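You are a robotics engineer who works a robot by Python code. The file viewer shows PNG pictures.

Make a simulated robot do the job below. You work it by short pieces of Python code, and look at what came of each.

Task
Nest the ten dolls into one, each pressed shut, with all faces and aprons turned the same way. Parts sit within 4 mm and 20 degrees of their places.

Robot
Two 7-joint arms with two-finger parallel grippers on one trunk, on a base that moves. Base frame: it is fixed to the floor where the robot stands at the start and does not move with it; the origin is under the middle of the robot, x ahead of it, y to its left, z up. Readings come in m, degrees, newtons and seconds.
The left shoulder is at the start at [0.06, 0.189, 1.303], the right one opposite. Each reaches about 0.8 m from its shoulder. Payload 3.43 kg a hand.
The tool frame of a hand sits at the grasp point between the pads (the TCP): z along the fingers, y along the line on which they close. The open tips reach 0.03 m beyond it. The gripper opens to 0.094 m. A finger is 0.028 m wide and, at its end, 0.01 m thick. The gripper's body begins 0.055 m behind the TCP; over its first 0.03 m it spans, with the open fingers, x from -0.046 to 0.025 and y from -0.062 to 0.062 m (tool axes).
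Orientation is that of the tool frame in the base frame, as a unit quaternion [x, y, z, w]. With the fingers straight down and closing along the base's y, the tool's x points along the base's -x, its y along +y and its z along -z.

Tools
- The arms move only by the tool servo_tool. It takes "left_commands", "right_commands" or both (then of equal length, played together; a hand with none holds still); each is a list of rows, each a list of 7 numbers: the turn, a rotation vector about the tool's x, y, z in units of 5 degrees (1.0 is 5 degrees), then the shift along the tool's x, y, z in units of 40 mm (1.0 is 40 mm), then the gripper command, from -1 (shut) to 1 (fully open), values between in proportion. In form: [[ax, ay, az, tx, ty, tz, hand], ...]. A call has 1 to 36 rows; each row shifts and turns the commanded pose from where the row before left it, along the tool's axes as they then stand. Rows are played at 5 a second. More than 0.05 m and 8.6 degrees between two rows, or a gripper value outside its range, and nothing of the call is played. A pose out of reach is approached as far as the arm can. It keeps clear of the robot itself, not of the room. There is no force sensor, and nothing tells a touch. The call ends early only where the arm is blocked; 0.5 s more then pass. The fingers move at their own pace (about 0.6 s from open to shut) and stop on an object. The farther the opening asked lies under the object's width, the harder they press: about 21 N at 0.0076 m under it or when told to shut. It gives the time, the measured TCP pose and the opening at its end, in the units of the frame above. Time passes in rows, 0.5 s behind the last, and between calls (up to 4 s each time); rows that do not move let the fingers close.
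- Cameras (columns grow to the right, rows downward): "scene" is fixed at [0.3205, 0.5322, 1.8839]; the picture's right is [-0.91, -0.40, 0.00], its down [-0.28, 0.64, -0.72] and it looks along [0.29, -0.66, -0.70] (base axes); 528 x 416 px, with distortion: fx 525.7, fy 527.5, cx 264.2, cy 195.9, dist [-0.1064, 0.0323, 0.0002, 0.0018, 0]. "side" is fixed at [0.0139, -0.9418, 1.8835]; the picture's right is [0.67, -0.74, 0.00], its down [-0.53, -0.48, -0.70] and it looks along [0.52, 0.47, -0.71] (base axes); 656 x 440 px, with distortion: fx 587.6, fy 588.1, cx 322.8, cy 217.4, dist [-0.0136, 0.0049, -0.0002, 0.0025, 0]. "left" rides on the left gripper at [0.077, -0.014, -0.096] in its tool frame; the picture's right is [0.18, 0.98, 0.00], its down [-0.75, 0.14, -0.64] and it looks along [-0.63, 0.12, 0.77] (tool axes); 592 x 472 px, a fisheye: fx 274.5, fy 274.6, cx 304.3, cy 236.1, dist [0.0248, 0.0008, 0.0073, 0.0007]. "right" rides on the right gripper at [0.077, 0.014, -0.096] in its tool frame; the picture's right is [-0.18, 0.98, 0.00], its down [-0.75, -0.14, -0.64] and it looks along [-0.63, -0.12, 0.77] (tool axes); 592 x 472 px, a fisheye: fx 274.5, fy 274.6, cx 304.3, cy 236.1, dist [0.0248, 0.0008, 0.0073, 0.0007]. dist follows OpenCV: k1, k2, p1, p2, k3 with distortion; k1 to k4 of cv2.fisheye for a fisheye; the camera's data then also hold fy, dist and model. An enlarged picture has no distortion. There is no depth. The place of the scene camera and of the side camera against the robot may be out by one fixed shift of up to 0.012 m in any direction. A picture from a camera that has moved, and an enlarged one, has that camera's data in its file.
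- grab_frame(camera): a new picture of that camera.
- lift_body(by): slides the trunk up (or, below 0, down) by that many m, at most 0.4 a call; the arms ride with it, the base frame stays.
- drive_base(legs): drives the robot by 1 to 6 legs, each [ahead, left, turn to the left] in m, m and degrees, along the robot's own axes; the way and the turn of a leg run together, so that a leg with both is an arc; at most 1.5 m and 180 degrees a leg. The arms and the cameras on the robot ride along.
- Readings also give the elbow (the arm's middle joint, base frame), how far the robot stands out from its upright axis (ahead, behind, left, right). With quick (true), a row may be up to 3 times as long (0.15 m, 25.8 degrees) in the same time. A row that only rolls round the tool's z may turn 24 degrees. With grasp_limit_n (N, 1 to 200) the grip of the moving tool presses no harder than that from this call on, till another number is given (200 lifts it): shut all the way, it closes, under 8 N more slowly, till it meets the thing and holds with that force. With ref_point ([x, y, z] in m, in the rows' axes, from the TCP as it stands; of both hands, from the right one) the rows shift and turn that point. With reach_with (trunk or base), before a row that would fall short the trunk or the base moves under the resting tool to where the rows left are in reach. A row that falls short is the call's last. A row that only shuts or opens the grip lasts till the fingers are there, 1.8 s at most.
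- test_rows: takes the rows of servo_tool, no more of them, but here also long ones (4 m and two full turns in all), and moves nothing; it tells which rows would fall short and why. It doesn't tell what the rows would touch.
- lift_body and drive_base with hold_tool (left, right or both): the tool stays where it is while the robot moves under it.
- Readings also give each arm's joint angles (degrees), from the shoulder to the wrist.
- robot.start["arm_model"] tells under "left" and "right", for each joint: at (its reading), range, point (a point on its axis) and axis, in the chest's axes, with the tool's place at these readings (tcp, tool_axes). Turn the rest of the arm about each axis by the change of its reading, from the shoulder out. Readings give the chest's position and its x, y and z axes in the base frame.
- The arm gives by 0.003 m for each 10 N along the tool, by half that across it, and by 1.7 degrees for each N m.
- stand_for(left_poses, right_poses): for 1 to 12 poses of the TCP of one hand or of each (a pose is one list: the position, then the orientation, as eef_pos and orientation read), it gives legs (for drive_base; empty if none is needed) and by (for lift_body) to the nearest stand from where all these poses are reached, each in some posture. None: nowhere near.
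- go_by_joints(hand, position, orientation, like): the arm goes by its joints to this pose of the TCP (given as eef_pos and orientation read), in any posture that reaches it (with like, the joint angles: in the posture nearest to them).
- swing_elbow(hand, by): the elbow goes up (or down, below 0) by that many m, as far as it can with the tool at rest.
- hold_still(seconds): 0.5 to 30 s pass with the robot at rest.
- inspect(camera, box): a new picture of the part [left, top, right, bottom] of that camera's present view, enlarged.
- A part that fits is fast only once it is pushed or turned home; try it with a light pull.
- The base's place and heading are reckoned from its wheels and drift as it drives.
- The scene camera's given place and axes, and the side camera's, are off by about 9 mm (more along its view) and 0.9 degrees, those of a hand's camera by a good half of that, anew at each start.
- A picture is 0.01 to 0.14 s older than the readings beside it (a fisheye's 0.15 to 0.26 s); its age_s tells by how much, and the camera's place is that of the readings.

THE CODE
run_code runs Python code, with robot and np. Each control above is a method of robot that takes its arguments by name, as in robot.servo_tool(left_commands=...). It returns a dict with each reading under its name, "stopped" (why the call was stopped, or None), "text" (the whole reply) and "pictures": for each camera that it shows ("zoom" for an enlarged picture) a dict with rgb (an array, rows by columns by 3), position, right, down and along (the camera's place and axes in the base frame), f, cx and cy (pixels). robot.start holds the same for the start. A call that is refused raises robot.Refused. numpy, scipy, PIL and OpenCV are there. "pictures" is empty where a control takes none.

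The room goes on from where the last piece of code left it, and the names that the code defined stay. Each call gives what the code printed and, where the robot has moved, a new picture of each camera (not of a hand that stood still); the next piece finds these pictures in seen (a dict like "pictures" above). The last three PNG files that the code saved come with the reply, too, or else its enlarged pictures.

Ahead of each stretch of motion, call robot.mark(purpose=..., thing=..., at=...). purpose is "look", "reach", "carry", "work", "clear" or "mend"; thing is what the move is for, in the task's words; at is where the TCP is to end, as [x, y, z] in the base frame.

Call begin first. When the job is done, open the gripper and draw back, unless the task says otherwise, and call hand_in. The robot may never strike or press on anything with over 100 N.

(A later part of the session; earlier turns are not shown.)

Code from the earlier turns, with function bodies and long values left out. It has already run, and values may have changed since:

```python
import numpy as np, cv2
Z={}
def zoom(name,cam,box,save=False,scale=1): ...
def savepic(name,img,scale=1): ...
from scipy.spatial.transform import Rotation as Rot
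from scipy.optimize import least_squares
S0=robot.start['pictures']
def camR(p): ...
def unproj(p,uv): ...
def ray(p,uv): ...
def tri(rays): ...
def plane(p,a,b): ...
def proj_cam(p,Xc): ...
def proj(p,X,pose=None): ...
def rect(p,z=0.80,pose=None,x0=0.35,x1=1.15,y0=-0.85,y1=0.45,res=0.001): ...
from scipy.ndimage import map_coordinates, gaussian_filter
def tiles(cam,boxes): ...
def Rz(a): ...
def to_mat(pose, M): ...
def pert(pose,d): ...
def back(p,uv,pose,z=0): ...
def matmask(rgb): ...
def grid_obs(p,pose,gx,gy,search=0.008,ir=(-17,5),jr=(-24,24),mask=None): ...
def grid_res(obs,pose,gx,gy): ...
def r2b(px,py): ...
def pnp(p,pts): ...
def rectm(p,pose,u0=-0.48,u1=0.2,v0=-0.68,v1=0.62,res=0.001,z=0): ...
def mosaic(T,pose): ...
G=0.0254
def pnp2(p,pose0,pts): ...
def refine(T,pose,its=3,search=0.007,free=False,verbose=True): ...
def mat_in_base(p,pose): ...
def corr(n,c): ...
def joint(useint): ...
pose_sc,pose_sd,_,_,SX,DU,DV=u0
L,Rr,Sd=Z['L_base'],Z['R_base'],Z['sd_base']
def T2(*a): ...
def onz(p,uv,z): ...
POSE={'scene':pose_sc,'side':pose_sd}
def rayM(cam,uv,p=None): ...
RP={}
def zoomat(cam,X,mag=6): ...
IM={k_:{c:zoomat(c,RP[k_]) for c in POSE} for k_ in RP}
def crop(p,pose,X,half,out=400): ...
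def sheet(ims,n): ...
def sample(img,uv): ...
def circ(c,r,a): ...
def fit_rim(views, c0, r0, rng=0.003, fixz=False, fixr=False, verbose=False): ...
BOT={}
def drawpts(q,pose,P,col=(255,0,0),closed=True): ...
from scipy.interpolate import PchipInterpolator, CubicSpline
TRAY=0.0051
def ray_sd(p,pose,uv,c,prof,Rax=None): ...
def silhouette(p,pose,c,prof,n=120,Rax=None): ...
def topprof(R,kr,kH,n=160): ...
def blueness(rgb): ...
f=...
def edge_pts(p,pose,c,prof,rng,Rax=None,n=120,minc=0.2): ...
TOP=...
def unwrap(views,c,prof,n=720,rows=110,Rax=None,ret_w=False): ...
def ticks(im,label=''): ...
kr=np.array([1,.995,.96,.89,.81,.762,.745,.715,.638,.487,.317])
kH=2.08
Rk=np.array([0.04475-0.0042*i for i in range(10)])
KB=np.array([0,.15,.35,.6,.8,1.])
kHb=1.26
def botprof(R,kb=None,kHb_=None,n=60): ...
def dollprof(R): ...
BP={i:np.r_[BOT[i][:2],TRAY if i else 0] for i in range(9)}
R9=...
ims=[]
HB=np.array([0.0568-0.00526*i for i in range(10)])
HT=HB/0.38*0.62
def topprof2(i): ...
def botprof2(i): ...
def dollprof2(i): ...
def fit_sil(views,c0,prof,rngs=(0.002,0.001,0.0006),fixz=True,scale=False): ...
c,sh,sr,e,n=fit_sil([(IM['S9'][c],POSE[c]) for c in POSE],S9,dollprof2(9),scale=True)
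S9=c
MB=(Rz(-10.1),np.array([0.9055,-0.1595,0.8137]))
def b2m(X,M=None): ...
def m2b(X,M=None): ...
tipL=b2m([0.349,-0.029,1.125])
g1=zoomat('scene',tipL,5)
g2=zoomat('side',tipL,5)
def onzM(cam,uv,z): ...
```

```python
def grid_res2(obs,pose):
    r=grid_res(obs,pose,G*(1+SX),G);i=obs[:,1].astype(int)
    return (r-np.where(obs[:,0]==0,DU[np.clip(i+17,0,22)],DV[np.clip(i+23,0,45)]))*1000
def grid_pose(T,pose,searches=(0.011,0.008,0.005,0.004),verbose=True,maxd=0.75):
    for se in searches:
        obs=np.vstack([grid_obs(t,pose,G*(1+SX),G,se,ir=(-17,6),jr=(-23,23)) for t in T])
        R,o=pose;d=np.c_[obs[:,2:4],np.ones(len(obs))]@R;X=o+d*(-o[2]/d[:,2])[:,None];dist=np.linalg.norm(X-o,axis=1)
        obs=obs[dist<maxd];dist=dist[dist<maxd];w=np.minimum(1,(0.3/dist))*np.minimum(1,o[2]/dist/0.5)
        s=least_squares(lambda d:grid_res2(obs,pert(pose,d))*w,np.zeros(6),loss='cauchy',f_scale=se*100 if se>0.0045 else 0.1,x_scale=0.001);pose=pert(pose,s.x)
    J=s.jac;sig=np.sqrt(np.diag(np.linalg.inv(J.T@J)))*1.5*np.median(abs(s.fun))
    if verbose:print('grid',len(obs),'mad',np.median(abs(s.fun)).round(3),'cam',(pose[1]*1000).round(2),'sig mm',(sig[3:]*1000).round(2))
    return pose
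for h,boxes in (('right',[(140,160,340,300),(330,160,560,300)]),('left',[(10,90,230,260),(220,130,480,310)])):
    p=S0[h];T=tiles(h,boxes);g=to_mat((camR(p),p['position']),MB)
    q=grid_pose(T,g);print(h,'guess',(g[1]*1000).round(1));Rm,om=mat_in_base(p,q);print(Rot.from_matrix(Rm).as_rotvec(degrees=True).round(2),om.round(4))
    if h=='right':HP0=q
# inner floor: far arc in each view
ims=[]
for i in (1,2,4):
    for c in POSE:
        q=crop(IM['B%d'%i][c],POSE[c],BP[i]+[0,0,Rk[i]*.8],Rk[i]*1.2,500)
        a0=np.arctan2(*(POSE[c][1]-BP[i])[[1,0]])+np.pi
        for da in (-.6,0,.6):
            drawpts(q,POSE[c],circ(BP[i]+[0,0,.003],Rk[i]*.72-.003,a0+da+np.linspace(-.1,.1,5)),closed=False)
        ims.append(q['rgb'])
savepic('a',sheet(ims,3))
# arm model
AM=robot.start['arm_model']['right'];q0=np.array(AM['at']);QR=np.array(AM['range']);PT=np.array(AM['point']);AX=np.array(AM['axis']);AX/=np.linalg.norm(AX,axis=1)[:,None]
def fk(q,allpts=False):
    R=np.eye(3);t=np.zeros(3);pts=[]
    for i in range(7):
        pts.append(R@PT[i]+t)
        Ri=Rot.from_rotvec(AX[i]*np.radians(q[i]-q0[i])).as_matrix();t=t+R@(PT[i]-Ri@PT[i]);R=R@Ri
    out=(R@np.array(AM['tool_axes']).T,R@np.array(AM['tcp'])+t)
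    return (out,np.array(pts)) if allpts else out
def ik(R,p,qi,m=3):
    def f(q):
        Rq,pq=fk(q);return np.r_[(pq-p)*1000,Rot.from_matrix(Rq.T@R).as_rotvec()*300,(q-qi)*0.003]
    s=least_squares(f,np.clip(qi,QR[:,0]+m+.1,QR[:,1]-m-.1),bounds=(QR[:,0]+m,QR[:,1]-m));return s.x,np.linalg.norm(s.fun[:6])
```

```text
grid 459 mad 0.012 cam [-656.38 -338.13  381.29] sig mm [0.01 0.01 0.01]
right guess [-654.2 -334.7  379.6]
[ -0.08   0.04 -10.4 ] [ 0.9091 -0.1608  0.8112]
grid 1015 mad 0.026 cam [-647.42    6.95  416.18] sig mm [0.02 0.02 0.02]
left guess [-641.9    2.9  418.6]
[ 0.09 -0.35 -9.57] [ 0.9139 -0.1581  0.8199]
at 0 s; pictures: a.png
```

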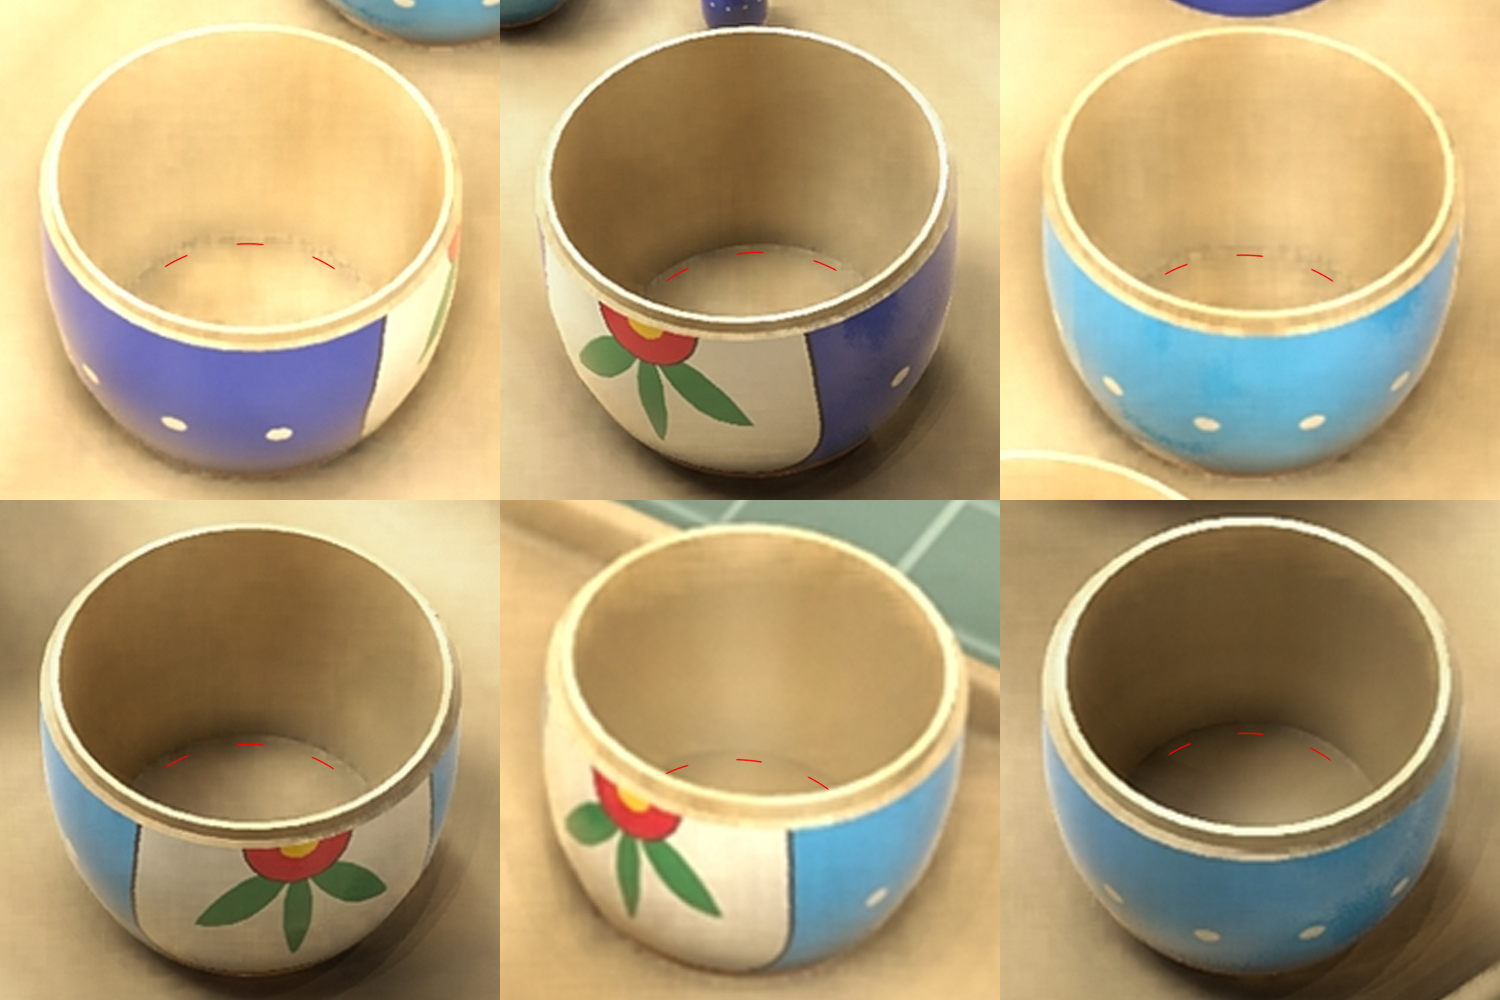

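```python
MB=(Rz(-10.05),np.array([0.909,-0.1595,0.8140]))
FT={0:98,1:90,2:259,3:109,4:70,5:359,6:157,7:82,8:125,9:92};FB={0:194,1:206,2:245,3:88,4:84,5:146,6:95,7:82,8:324}
TOP[9]=S9;FLOOR=0.003;HT[9]=0.0253-HB[9];Rk[9]=0.0067;Rk[8]=0.011
def wrap(a):return (a+180)%360-180
def toolR(psi,tilt=0):
    # tool x at azimuth psi; tilt>0: fingers lean toward -x side (away from camera side)
    R=Rz(psi)@np.diag([1.,-1,-1]);return R@Rot.from_euler('y',-tilt,degrees=True).as_matrix()
TIP=0.03
# height of the fingertips above the part's underside
GH={i:0.50*HT[i] for i in range(9)};GH[9]=0.0173
def keyposes(k,psi,tilt=0):
    out=[]
    if k==9: return [('pick',TOP[9]+[0,0,GH[9]],psi),('in',BP[8]+[0,0,FLOOR+GH[9]],psi+wrap(FB[8]-FT[9]))]
    d1=wrap(FB[k]-FT[k]);out=[('pick',TOP[k]+[0,0,GH[k]],psi),('close',BP[k]+[0,0,HB[k]+GH[k]],psi+d1)]
    if k>0:out.append(('in',BP[k-1]+[0,0,FLOOR+HB[k]+GH[k]],psi+d1+wrap(FB[k-1]-FB[k])))
    return out
def solve(stand,tip,psi,tilt,zc=1.3027):
    u,v,hd=stand;Rc=Rz(hd);oc=np.array([u,v,zc-MB[1][2]])
    R=toolR(psi,tilt);p=tip-R[:,2]*TIP
    Rl=Rc.T@R;pl=Rc.T@(p-oc);w=pl-Rl[:,2]*0.205-PT[1];al=np.degrees(np.arctan2(w[1],w[0]))
    qi=np.array([-al,60,30,60,0,30,wrap(180+al-(psi-hd))]);return ik(Rl,pl,qi)
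stand=(-0.682,-0.31,90)
for k in range(9,1,-1):
    for nm,tip,psi in keyposes(k,180):
        for dz in (0,0.1):
            q,e=solve(stand,tip+[0,0,dz],180,0)
            print(k,nm,dz,q.round(0),round(e,1),end=' | ')
        print()
for tilt in (12,16,20):
  for phi0 in (-15,0,15):
    print('tilt',tilt,'phi0',phi0)
    for k in (1,0):
        kp=keyposes(k,0);ps=180+phi0-kp[-1][2];out=[]
        for nm,tip,psi in keyposes(k,ps):
            for dz in (0,0.09):
                q,e=solve(stand,tip+[0,0,dz],psi,tilt);out.append((round(e,1),int(q[2]+q[3]),int(q[5])))
        print(k,out)
```

```text
9 pick 0 [60. 57. 42. 70. -0. 11. 30.] 0.0 | 9 pick 0.1 [60. 39. 41. 85. -0. 16. 30.] 0.0 | 
9 in 0 [44. 64. 35. 61.  0. 21. 46.] 0.0 | 9 in 0.1 [44. 46. 35. 74.  0. 25. 46.] 0.0 | 
8 pick 0 [54. 86. 15. 39. -0. 40. 36.] 0.0 | 8 pick 0.1 [54. 65. 22. 52. -0. 41. 36.] 0.0 | 
8 close 0 [44. 63. 35. 62.  0. 21. 46.] 0.0 | 8 close 0.1 [44. 45. 35. 74.  0. 26. 46.] 0.0 | 
8 in 0 [ 53.  43.  59.  92.   0. -14.  37.] 0.0 | 8 in 0.1 [ 53.  23.  52. 112.   0.  -7.  37.] 0.0 | 
7 pick 0 [30. 59. 40. 67.  0. 14. 60.] 0.0 | 7 pick 0.1 [30. 41. 39. 81.  0. 19. 60.] 0.0 | 
7 close 0 [ 53.  41.  59.  94.   0. -14.  37.] 0.0 | 7 close 0.1 [ 53.  22.  51. 113.   0.  -7.  37.] 0.0 | 
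7 in 0 [52. 52. 43. 74. -0. 11. 38.] 0.0 | 7 in 0.1 [52. 35. 40. 88. -0. 17. 38.] 0.0 | 
6 pick 0 [120.  44.  61.  93.   0. -18. -31.] 0.0 | 6 pick 0.1 [120.  24.  54. 114.   0. -12. -31.] 0.0 | 
6 close 0 [52. 51. 43. 75. -0. 11. 38.] 0.0 | 6 close 0.1 [52. 34. 40. 88. -0. 18. 38.] 0.0 | 
6 in 0 [48. 68. 27. 54. -0. 31. 42.] 0.0 | 6 in 0.1 [48. 50. 29. 65. -0. 36. 42.] 0.0 | 
5 pick 0 [106.  55.  42.  71.  -0.  11. -15.] 0.0 | 5 pick 0.1 [106.  37.  41.  85.  -0.  17. -15.] 0.0 | 
5 close 0 [48. 66. 28. 55. -0. 31. 42.] 0.0 | 5 close 0.1 [48. 49. 29. 66. -0. 36. 42.] 0.0 | 
5 in 0 [111.  40.  53.  92.   1.  -4. -22.] 0.0 | 5 in 0.1 [111.  22.  46. 108.  -1.   4. -19.] 0.0 | 
4 pick 0 [87. 61. 36. 63. -0. 20.  3.] 0.0 | 4 pick 0.1 [87. 43. 36. 76. -0. 25.  3.] 0.0 | 
4 close 0 [111.  38.  52.  93.   1.  -4. -22.] 0.0 | 4 close 0.1 [111.  21.  45. 109.  -1.   5. -20.] 0.0 | 
4 in 0 [101.  57.  34.  65.  -0.  24. -11.] 0.0 | 4 in 0.1 [101.  41.  33.  76.  -0.  31. -11.] 0.0 | 
3 pick 0 [ 94.  41.  62.  96.   0. -19.  -4.] 0.0 | 3 pick 0.1 [ 94.  21.  54. 117.   0. -12.  -5.] 0.0 | 
3 close 0 [101.  56.  34.  66.  -0.  25. -11.] 0.0 | 3 close 0.1 [101.  40.  33.  76.  -0.  32. -11.] 0.0 | 
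3 in 0 [91. 37. 51. 90. -3.  1.  1.] 0.0 | 3 in 0.1 [ 91.  21.  43. 106.  -0.  10.  -1.] 0.0 | 
2 pick 0 [75. 59. 36. 65. -0. 20. 15.] 0.0 | 2 pick 0.1 [75. 42. 36. 77. -0. 25. 15.] 0.0 | 
2 close 0 [91. 36. 50. 92. -2.  2.  1.] 0.0 | 2 close 0.1 [ 91.  20.  42. 107.  -0.  11.  -1.] 0.0 | 
2 in 0 [69. 34. 52. 93. -2.  1. 24.] 0.0 | 2 in 0.1 [ 69.  19.  42. 109.  -0.  10.  22.] 0.0 | 
tilt 12 phi0 -15
1 [(np.float64(10.7), 105, 46), (np.float64(10.4), 125, 50), (np.float64(0.0), 153, -19), (np.float64(0.0), 174, 10), (np.float64(0.0), 29, 46), (np.float64(0.0), 48, 47)]
0 [(np.float64(0.0), 74, 43), (np.float64(0.0), 87, 46), (np.float64(0.0), 32, 45), (np.float64(0.0), 49, 47)]
tilt 12 phi0 0
1 [(np.float64(0.0), 113, 24), (np.float64(0.0), 124, 29), (np.float64(0.0), 156, -19), (np.float64(0.0), 161, -11), (np.float64(0.0), 26, 48), (np.float64(0.0), 46, 48)]
0 [(np.float64(0.0), 79, 40), (np.float64(0.0), 91, 43), (np.float64(0.0), 29, 47), (np.float64(0.0), 47, 49)]
tilt 12 phi0 15
1 [(np.float64(0.0), 115, 23), (np.float64(0.0), 126, 27), (np.float64(0.0), 156, -19), (np.float64(0.0), 162, -10), (np.float64(1.4), 16, 51), (np.float64(0.0), 41, 51)]
0 [(np.float64(0.0), 83, 36), (np.float64(0.0), 95, 39), (np.float64(0.4), 17, 51), (np.float64(0.0), 42, 51)]
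tilt 16 phi0 -15
1 [(np.float64(13.7), 99, 51), (np.float64(13.7), 120, 51), (np.float64(0.0), 157, -25), (np.float64(0.0), 161, -19), (np.float64(0.0), 45, 35), (np.float64(0.0), 59, 38)]
0 [(np.float64(0.0), 67, 49), (np.float64(0.0), 81, 51), (np.float64(0.0), 46, 35), (np.float64(0.0), 60, 38)]
tilt 16 phi0 0
1 [(np.float64(0.0), 108, 30), (np.float64(0.0), 119, 34), (np.float64(0.0), 160, -26), (np.float64(0.0), 166, -17), (np.float64(0.0), 42, 37), (np.float64(0.0), 57, 40)]
0 [(np.float64(0.0), 73, 45), (np.float64(0.0), 86, 48), (np.float64(0.0), 44, 37), (np.float64(0.0), 58, 40)]
tilt 16 phi0 15
1 [(np.float64(0.0), 111, 28), (np.float64(0.0), 121, 33), (np.float64(0.0), 160, -26), (np.float64(0.0), 167, -16), (np.float64(0.0), 35, 43), (np.float64(0.0), 52, 44)]
0 [(np.float64(0.0), 80, 40), (np.float64(0.0), 92, 43), (np.float64(0.0), 37, 43), (np.float64(0.0), 53, 45)]
tilt 20 phi0 -15
1 [(np.float64(17.1), 98, 51), (np.float64(17.1), 115, 51), (np.float64(0.0), 159, -32), (np.float64(0.0), 181, 11), (np.float64(0.0), 55, 26), (np.float64(0.0), 68, 30)]
0 [(np.float64(3.4), 52, 51), (np.float64(8.3), 67, 51), (np.float64(0.0), 57, 26), (np.float64(0.0), 68, 30)]
tilt 20 phi0 0
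1 [(np.float64(0.0), 103, 39), (np.float64(0.0), 114, 40), (np.float64(0.0), 163, -32), (np.float64(0.0), 170, -24), (np.float64(0.0), 53, 29), (np.float64(0.0), 66, 32)]
0 [(np.float64(0.0), 67, 51), (np.float64(0.0), 79, 51), (np.float64(0.0), 54, 29), (np.float64(0.0), 66, 33)]
tilt 20 phi0 15
1 [(np.float64(0.0), 105, 34), (np.float64(0.0), 117, 38), (np.float64(0.0), 163, -32), (np.float64(0.0), 171, -23), (np.float64(0.0), 45, 36), (np.float64(0.0), 60, 38)]
0 [(np.float64(0.0), 75, 45), (np.float64(0.0), 89, 48), (np.float64(0.0), 47, 36), (np.float64(0.0), 61, 39)]
at 0 s; pictures: none, as the robot has not moved
```

```python
HL0=q if False else grid_pose(tiles('left',[(10,90,230,260),(220,130,480,310)]),to_mat((camR(S0['left']),S0['left']['position']),MB),verbose=False)
def rayP(p,pose,uv):
    d=(unproj(p,uv)@pose[0])[0];return pose[1],d/np.linalg.norm(d)
print('feet',back(Z['Rf'],np.array([[311,203],[1075,200]])/2,HP0,-0.814).round(3))
print('lowest shelf edge',[back(Z['Rf'],np.array([[700,208]])/2,HP0,z).round(3) for z in (-0.78,-0.72)])
print('top lower edge',back(Z['Rf'],np.array([[500,427]])/2,HP0,-0.02).round(3))
for a,b in (((587,355),(471,368)),((422,315),(338,400)),((400,356),(297,435))):
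    x,e=tri([rayP(L,HL0,np.array(a)/1.6),rayP(Rr,HP0,np.array(b)/1.6)]);print(m2b(x).round(3),np.round(e,4))
for z in (0.05,0.15,0.25):
    print(z,m2b(back(Rr,np.array([[280,110],[277,200],[283,300],[288,420]])/1.6,HP0,z-0.814))[:,:2].round(3).tolist(), m2b(back(L,np.array([[376,250],[380,100]])/1.6,HL0,z-0.814))[:,:2].round(3).tolist())
def twist(p,leg,n=40):
    out=[np.array(p,float)]
    for i in range(n):
        x,y,h=out[-1];d=Rz(h+leg[2]/n/2)[:2,:2]@np.array(leg[:2])/n;out.append(np.array([x+d[0],y+d[1],h+leg[2]/n]))
    return np.array(out)
def leg_to(p,t):
    dh=t[2]-p[2];d=Rz(-(p[2]+dh/2))[:2,:2]@(np.array(t[:2])-p[:2]);d/=np.sinc(np.radians(dh/2)/np.pi);return [d[0],d[1],dh]
p0=np.r_[b2m([0,0,0])[:2],10.05];mid=np.array([-0.745,-0.285,90])
leg1=leg_to(p0,mid);print(p0,leg1)
cor=np.array([[.25,.205],[.25,-.205],[-.235,.205],[-.235,-.205]])
tr=twist(p0,leg1);C=np.array([t[:2]+cor@Rz(t[2])[:2,:2].T for t in tr]);print('max u',C[...,0].max(),'min v',C[...,1].min(),'min u',C[...,0].min())
alt=np.array([np.r_[p0[:2]+Rz(p0[2])[:2,:2]@np.array(leg1[:2])*s,p0[2]+leg1[2]*s] for s in np.linspace(0,1,30)]);C=np.array([t[:2]+cor@Rz(t[2])[:2,:2].T for t in alt]);print('alt',alt[-1],C[...,0].max(),C[...,1].min(),C[...,0].min())
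```

```text
feet [[-0.444 -0.599 -0.814]
 [-0.444  0.575 -0.814]]
lowest shelf edge [array([[-0.441, -0.009, -0.78 ]]), array([[-0.453, -0.026, -0.72 ]])]
top lower edge [[-0.46  -0.327 -0.02 ]]
[0.181 0.125 0.244] [0.0001 0.0001]
[ 0.181 -0.126  0.243] [0.0009 0.0009]
[ 0.223 -0.176  0.055] [0.0006 0.0006]
0.05 [[-0.216, -0.191], [-0.128, -0.202], [-0.003, -0.198], [0.19, -0.197]] [[0.103, -0.226], [-0.044, -0.228]]
0.15 [[-0.179, -0.207], [-0.099, -0.217], [0.015, -0.213], [0.191, -0.212]] [[0.117, -0.211], [-0.018, -0.212]]
0.25 [[-0.143, -0.223], [-0.07, -0.233], [0.033, -0.229], [0.193, -0.228]] [[0.131, -0.195], [0.009, -0.196]]
[-9.22886109e-01 -1.57472745e-03  1.00500000e+01] [np.float64(-0.11176133959758389), np.float64(-0.3457845472772459), np.float64(79.95)]
max u -0.5399908474230897 min v -0.5358886582422023 min u -1.2255779326295115
alt [-0.97259056 -0.3615567  90.        ] -0.6158768101527285 -0.5965566958205871 -1.2560292438181027
at 0 s; pictures: 078_zoom.png, 079_zoom.png
```

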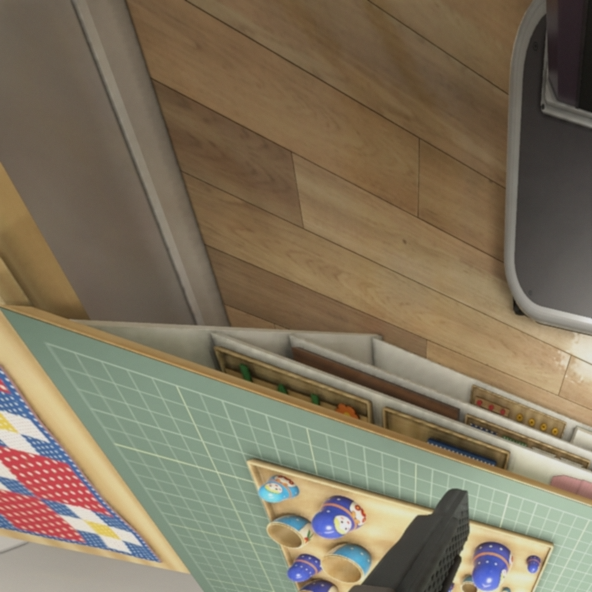

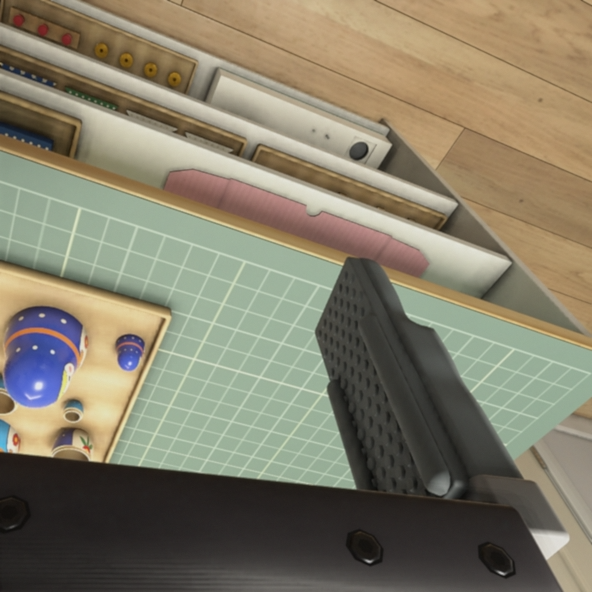

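```python
robot.mark(purpose='reach',thing='smallest doll',at=m2b(TOP[9]+[0,0,GH[9]+TIP]).round(3).tolist())
r=robot.drive_base(legs=[[float(a) for a in leg1]])
print(r['text'])
```

```text
time: 4.0
left_eef_pos: [0.2155, 0.0264, 1.1364]
left_orientation: [-0.635, 0.773, -0.001, -0.001]
left_opening: 0.0939
left_joint angles: [-36.8, 26.1, 9.2, 113.4, 0.0, 31.4, 36.8]
left_elbow: [0.0892, -0.0879, 1.5531]
right_eef_pos: [0.5548, -0.1102, 1.0965]
right_orientation: [-0.636, 0.772, 0.001, -0.001]
right_opening: 0.094
right_joint angles: [42.0, 15.6, 27.4, 118.7, -0.1, 18.5, -42.0]
right_elbow: [0.4602, -0.1838, 1.5476]
trunk travel left (down, up): [-0.875, 0.115]
robot x, y, heading: [0.1225, -0.311, 78.8]
stands out: [0.405, 0.262, 0.28, 0.448]
chest position: [0.1235, -0.3094, 1.3029]
chest axes: [[0.1919, 0.9814, -0.0012], [-0.9814, 0.1919, 0.0005], [0.0008, 0.001, 1.0]]
cut short: leg 1
at 4 s; pictures: scene, right, left, side
```

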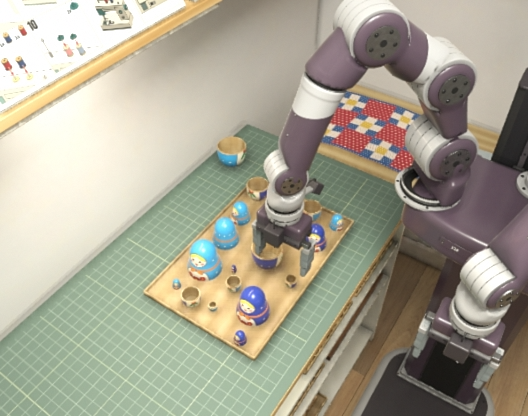

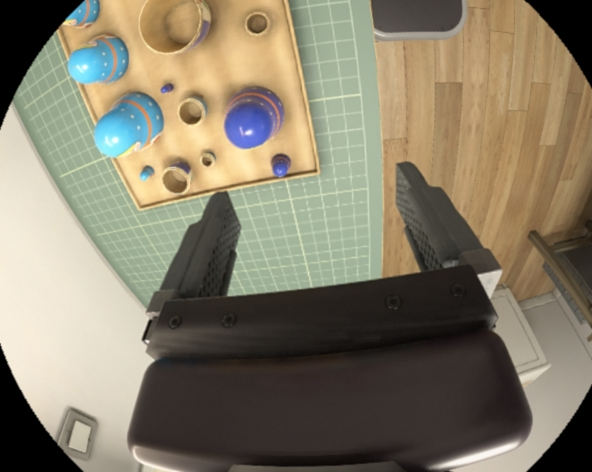

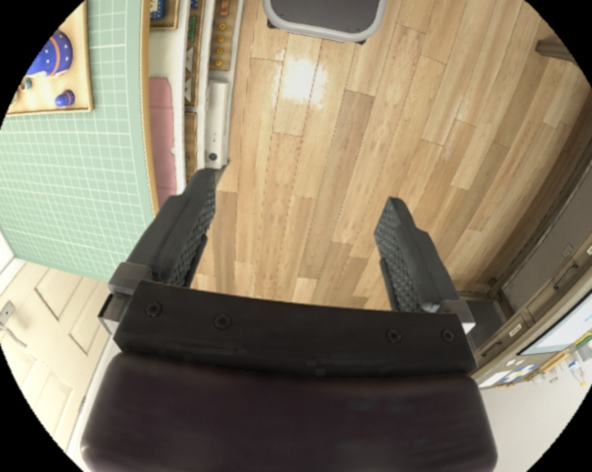

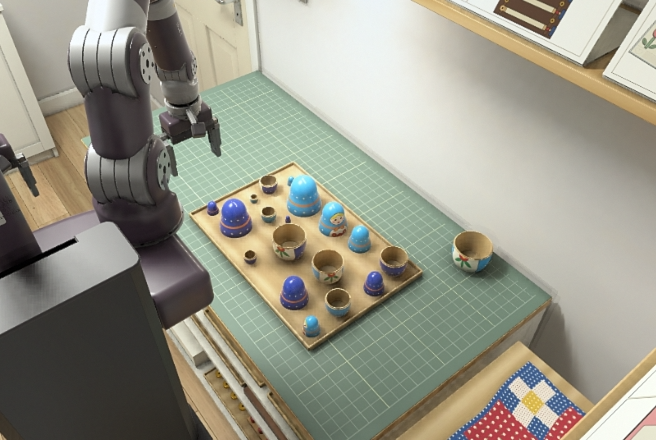

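```python
print(r['stopped'])
last=r
p=seen['right'];T=tiles('right',[(250,0,390,140),(230,130,390,290),(60,150,240,310),(0,20,120,200)])
q=grid_pose(T,to_mat((camR(p),p['position']),MB));HP1=q
print(to_mat((camR(p),p['position']),MB)[1])
Rm,om=mat_in_base(p,q);print(Rot.from_matrix(Rm).as_rotvec(degrees=True).round(2),om.round(4))
savepic('a',rectm(p,q,u0=-0.48,u1=0.17,v0=-0.4,v1=0.45))
zoom('x','scene',[370,100,528,330]);savepic('b',Z['x']['rgb'],2)
zoom('y','side',[0,200,460,440]);savepic('c',Z['y']['rgb'],1.7)
```

```text
None
grid 1270 mad 0.025 cam [-365.13 -105.6   381.17] sig mm [0.02 0.02 0.02]
[-0.37164872 -0.0908495   0.3786    ]
[ -0.11  -0.2  -11.81] [ 0.9074 -0.1563  0.8126]
at 4 s; pictures: a.png, b.png, c.png
```

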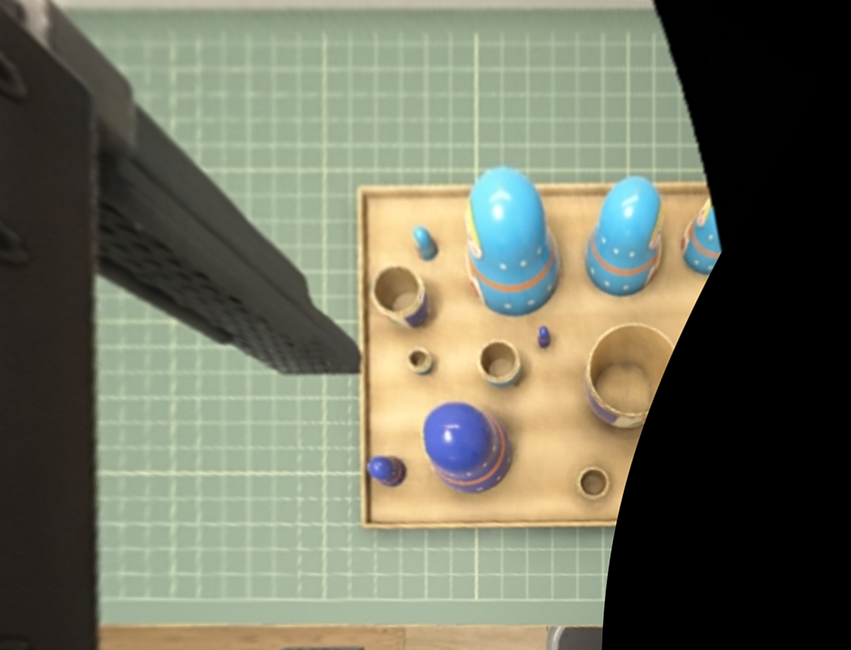

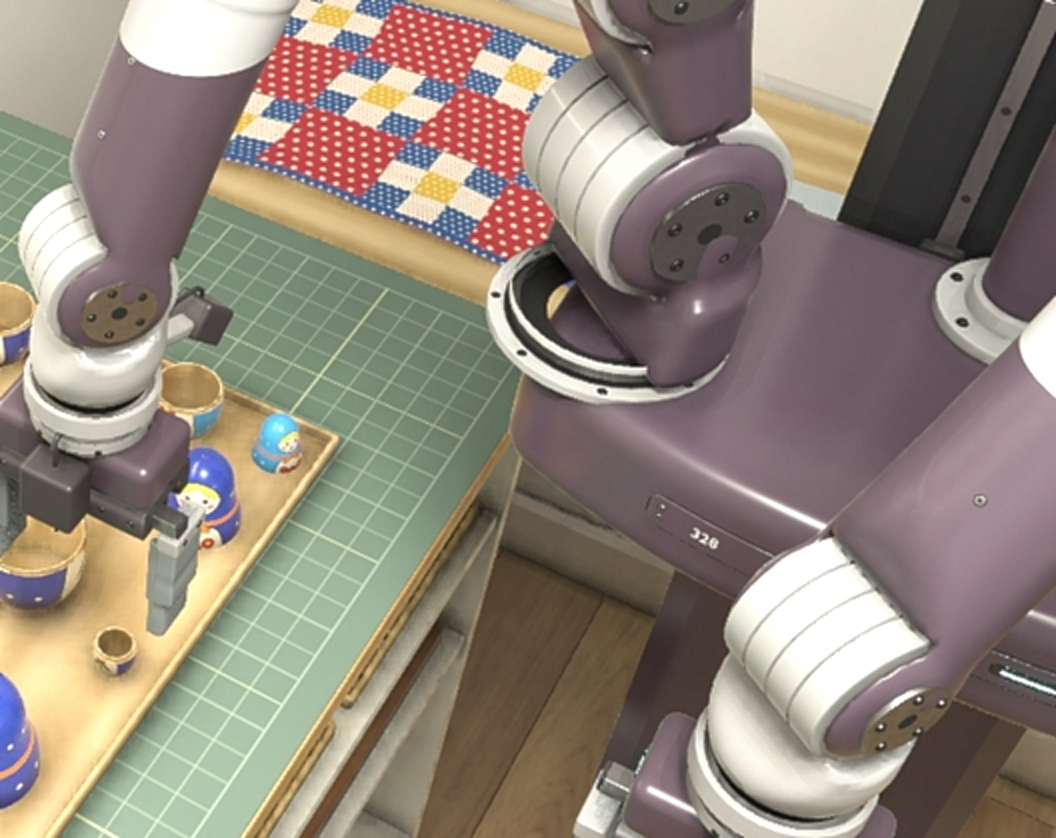

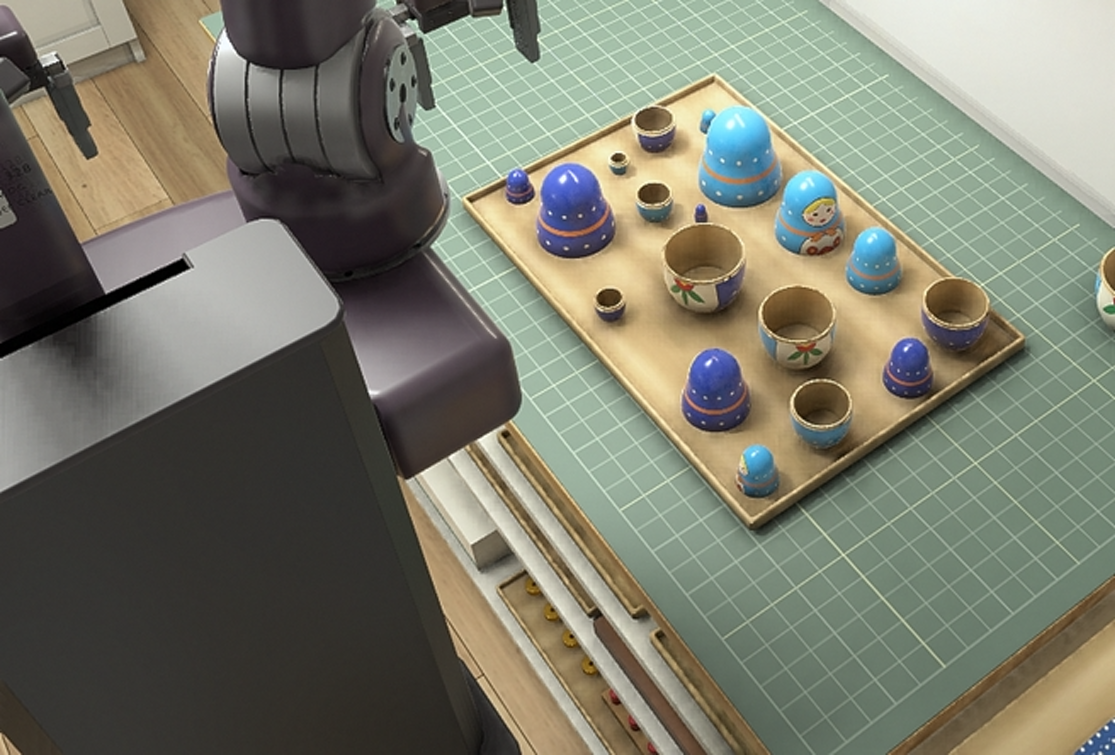

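```python
def comp(A,B):return A[0]@B[0],A[0]@B[1]+A[1]
def inv(A):return A[0].T,-A[0].T@A[1]
def camT(pose):return pose[0].T,pose[1]
st0=(Rz(10.05),b2m([-0.001,-0.002,0]))
st1=comp(camT(HP1),comp(inv(camT(HP0)),st0));print(st1[1],Rot.from_matrix(st1[0]).as_rotvec(degrees=True))
hd=Rot.from_matrix(st1[0]).as_rotvec(degrees=True)[2]
c0=np.r_[st0[1][:2]];c1=HP1[1][:2]-Rz(hd-10.05)[:2,:2]@(HP0[1][:2]-c0);print(c1,hd)
dl=-(-0.685-c1[0]);print(dl)
r=robot.drive_base(legs=[[0.0,float(dl),0.0]]);print(r['text'],r['stopped']);last=r
```

```text
[-0.73986866 -0.31514831 -0.81364494] [-4.53348231e-02  8.70624949e-02  9.04742714e+01]
[-0.73932256 -0.31338987] 90.47427136411085
-0.05432255541411668
time: 5.5
left_eef_pos: [0.2749, 0.0151, 1.137]
left_orientation: [-0.634, 0.773, 0.002, -0.002]
left_opening: 0.0939
left_joint angles: [-36.9, 26.1, 9.2, 113.3, -0.1, 31.5, 36.9]
left_elbow: [0.142, -0.0978, 1.5568]
right_eef_pos: [0.6119, -0.1224, 1.0943]
right_orientation: [-0.634, 0.773, 0.002, -0.002]
right_opening: 0.094
right_joint angles: [42.1, 15.7, 27.3, 118.6, 0.0, 18.5, -42.2]
right_elbow: [0.5147, -0.1949, 1.5508]
trunk travel left (down, up): [-0.875, 0.115]
robot x, y, heading: [0.1751, -0.3215, 78.8]
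stands out: [0.405, 0.262, 0.276, 0.453]
chest position: [0.1813, -0.3211, 1.303]
chest axes: [[0.1941, 0.981, -0.0012], [-0.981, 0.1941, 0.0038], [0.004, 0.0004, 1.0]] None
at 5 s; pictures: scene, right, left, side
```

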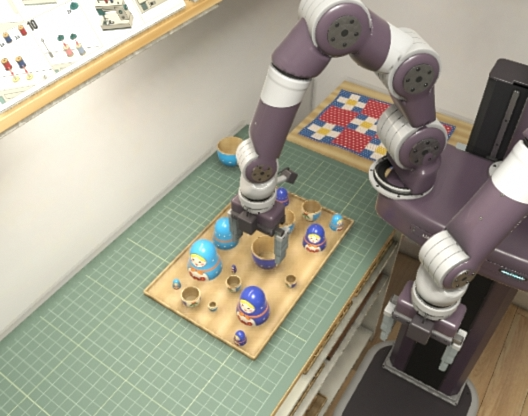

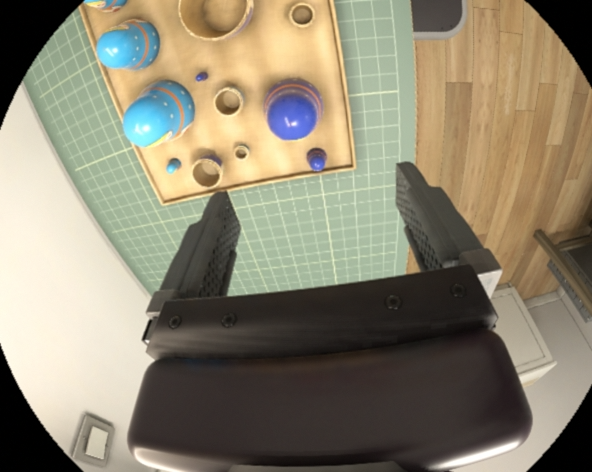

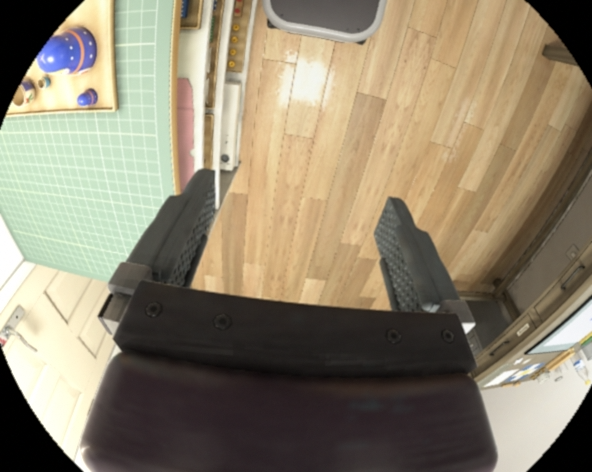

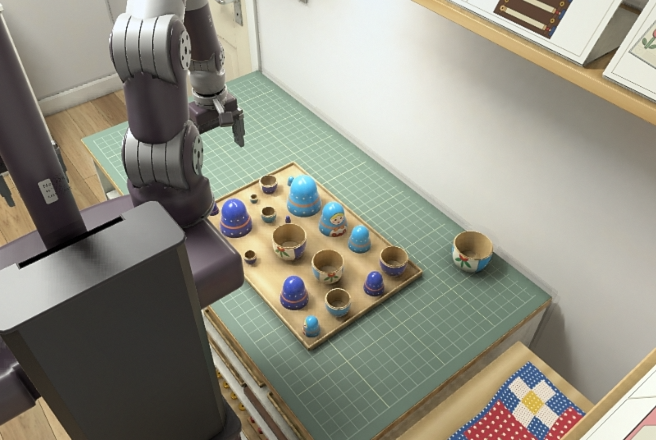

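```python
g=robot.grab_frame(camera='right');print(g['text']);p=g['pictures']['right']
MB1=mat_in_base(r['pictures']['right'],HP1) if False else (Rz(-11.6),np.array([0.9074,-0.1563,0.8126]))
T=tiles('right',[(300,0,420,160),(230,150,400,290),(60,150,240,310),(0,20,140,200)])
HP2=grid_pose(T,to_mat((camR(p),p['position']),MB1));print(to_mat((camR(p),p['position']),MB1)[1],p['position'],seen['right']['position'])
# nominal hand-eye
Rn=camR({'right':[-0.1843,0.9828,0],'down':[-0.7545,-0.1415,-0.6409],'along':[-0.6299,-0.1181,0.7677]})
HE=(Rn.T,np.array([0.077,0.014,-0.096]))   # camera in tool
TL=comp(camT(HP2),inv(HE));print(TL[1],TL[0].round(4))
F2={c:zoomat(c,TL[1]+[0,0,0.01]) for c in POSE}
FH=[robot.inspect(camera='right',box=b)['pictures']['zoom'] for b in ([170,180,270,270],[370,150,470,240])]
savepic('a',F2['scene']['rgb'],2);savepic('b',F2['side']['rgb'],2);savepic('c',np.hstack([f_['rgb'] for f_ in FH]),1.4)
print([ (f_['f'],f_['rgb'].shape) for f_ in FH])
```

```text
taken
grid 1337 mad 0.026 cam [-311.66 -105.68  381.56] sig mm [0.02 0.02 0.01]
[-0.30772915 -0.10471634  0.3784    ] [ 0.5849 -0.197   1.191 ] [ 0.5849 -0.197   1.191 ]
[-0.29897443 -0.02849167  0.2855254 ] [[ 1.310e-02 -9.999e-01 -3.100e-03]
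 [-9.999e-01 -1.310e-02  1.000e-04]
 [-1.000e-04  3.100e-03 -1.000e+00]]
[(1441.4, (592, 592, 3)), (1279.9, (592, 592, 3))]
at 5 s; pictures: a.png, b.png, c.png
```

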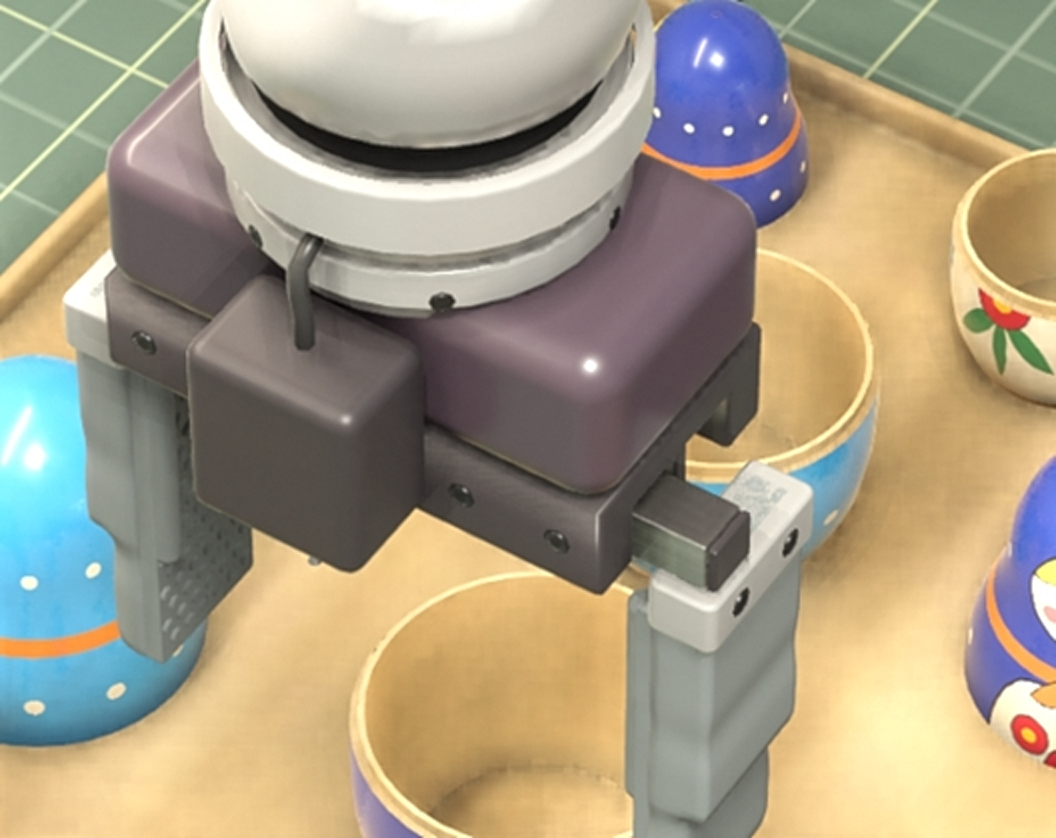

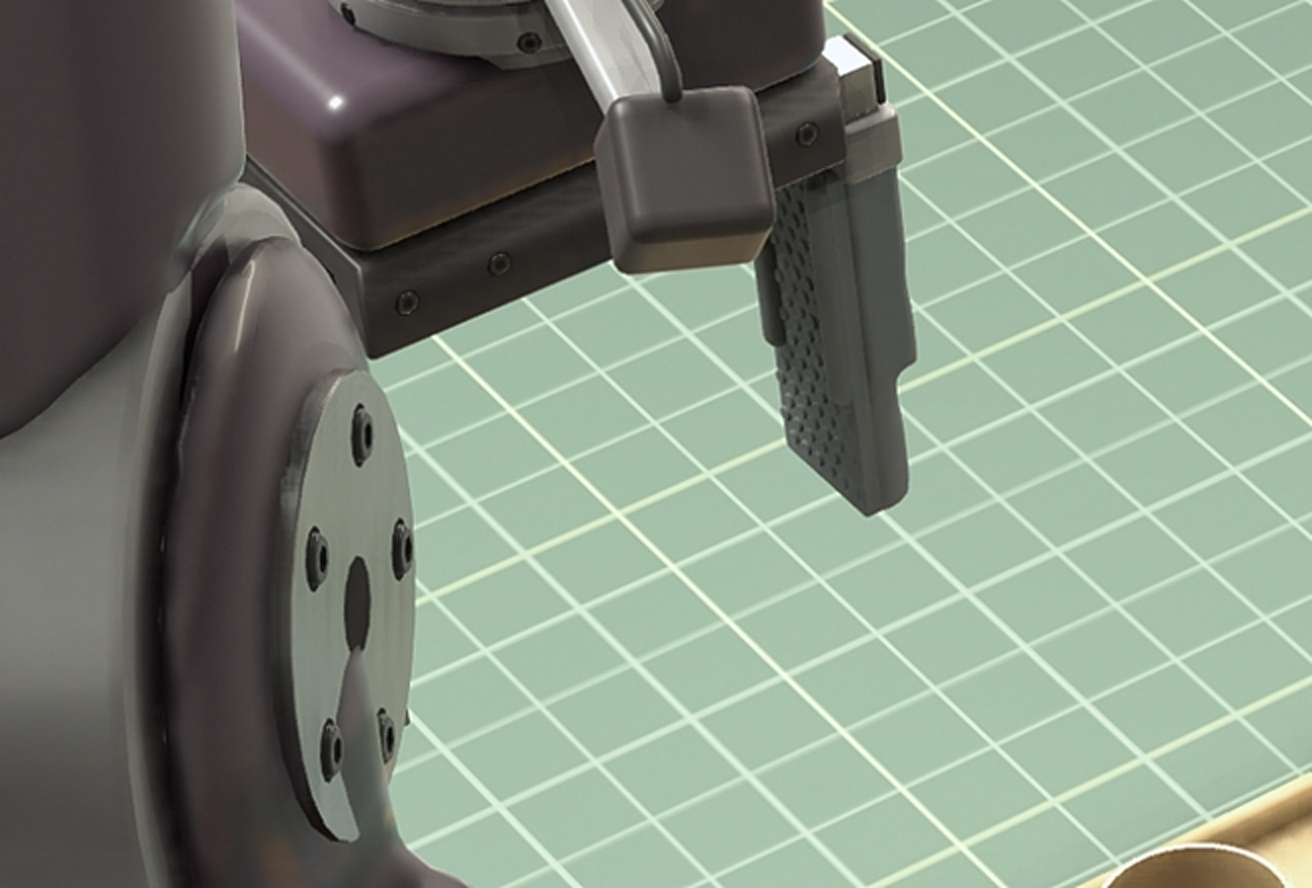

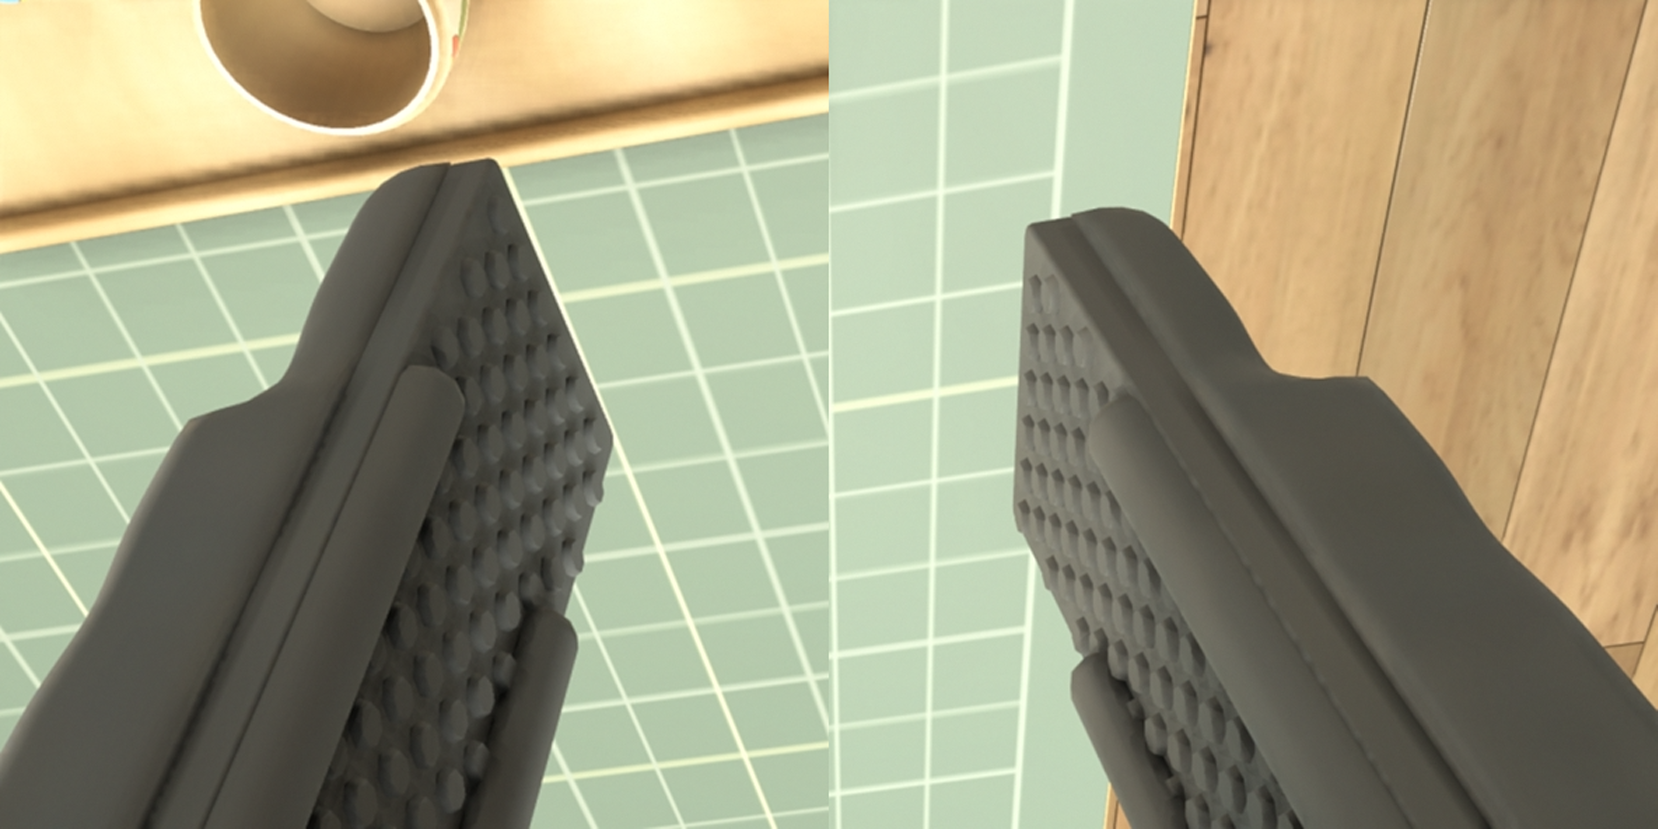

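```python
def px(u,v,s):return (np.array([u,v])+0.5)/s-0.5
def inT(x,TL_=None):
    TL_=TL_ or TL;return ((x-TL_[1])@TL_[0]*1000).round(2)
A_=tri([rayP(F2['side'],pose_sd,px(867,516,2)),rayP(F2['scene'],pose_sc,px(251,566,2)),rayP(FH[0],HP2,px(493,158,1.4))]);print('-y finger +x corner',inT(A_[0]),np.round(A_[1],5))
B_=tri([rayP(F2['side'],pose_sd,px(788,446,2)),rayP(F2['scene'],pose_sc,px(163,661,2)),rayP(FH[0],HP2,px(613,440,1.4))]);print('-y finger -x corner',inT(B_[0]),np.round(B_[1],5))
zt=(inT(A_[0])[2]+inT(B_[0])[2])/2000
def onplane(o,d,ax,val):
    o=(o-TL[1])@TL[0];d=d@TL[0];return ((o+d*(val-o[ax])/d[ax])*1000).round(2)
for nm,pic,uv in (('-y +x',FH[0],px(493,158,1.4)),('-y -x',FH[0],px(613,440,1.4)),('+y +x',FH[1],px(1028-829,226,1.4)),('+y -x',FH[1],px(1015-829,524,1.4))):
    print(nm,onplane(*rayP(pic,HP2,uv),2,zt))
SH=robot.inspect(camera='right',box=[150,270,490,350])['pictures']['zoom']
F2b=zoomat('scene',TL[1]+[-0.02,0,-0.02])
savepic('a',SH['rgb'],2.5);savepic('b',F2b['rgb'],2)
```

```text
-y finger +x corner [ -7.87 -49.75  45.01] [0.00994 0.00422 0.01176]
-y finger -x corner [-36.41 -50.05  45.51] [0.00903 0.00262 0.01009]
-y +x [  5.19 -47.22  45.26]
-y -x [-23.83 -47.25  45.26]
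+y +x [ 4.89 54.28 45.26]
+y -x [-25.1   54.23  45.26]
at 5 s; pictures: a.png, b.png
```

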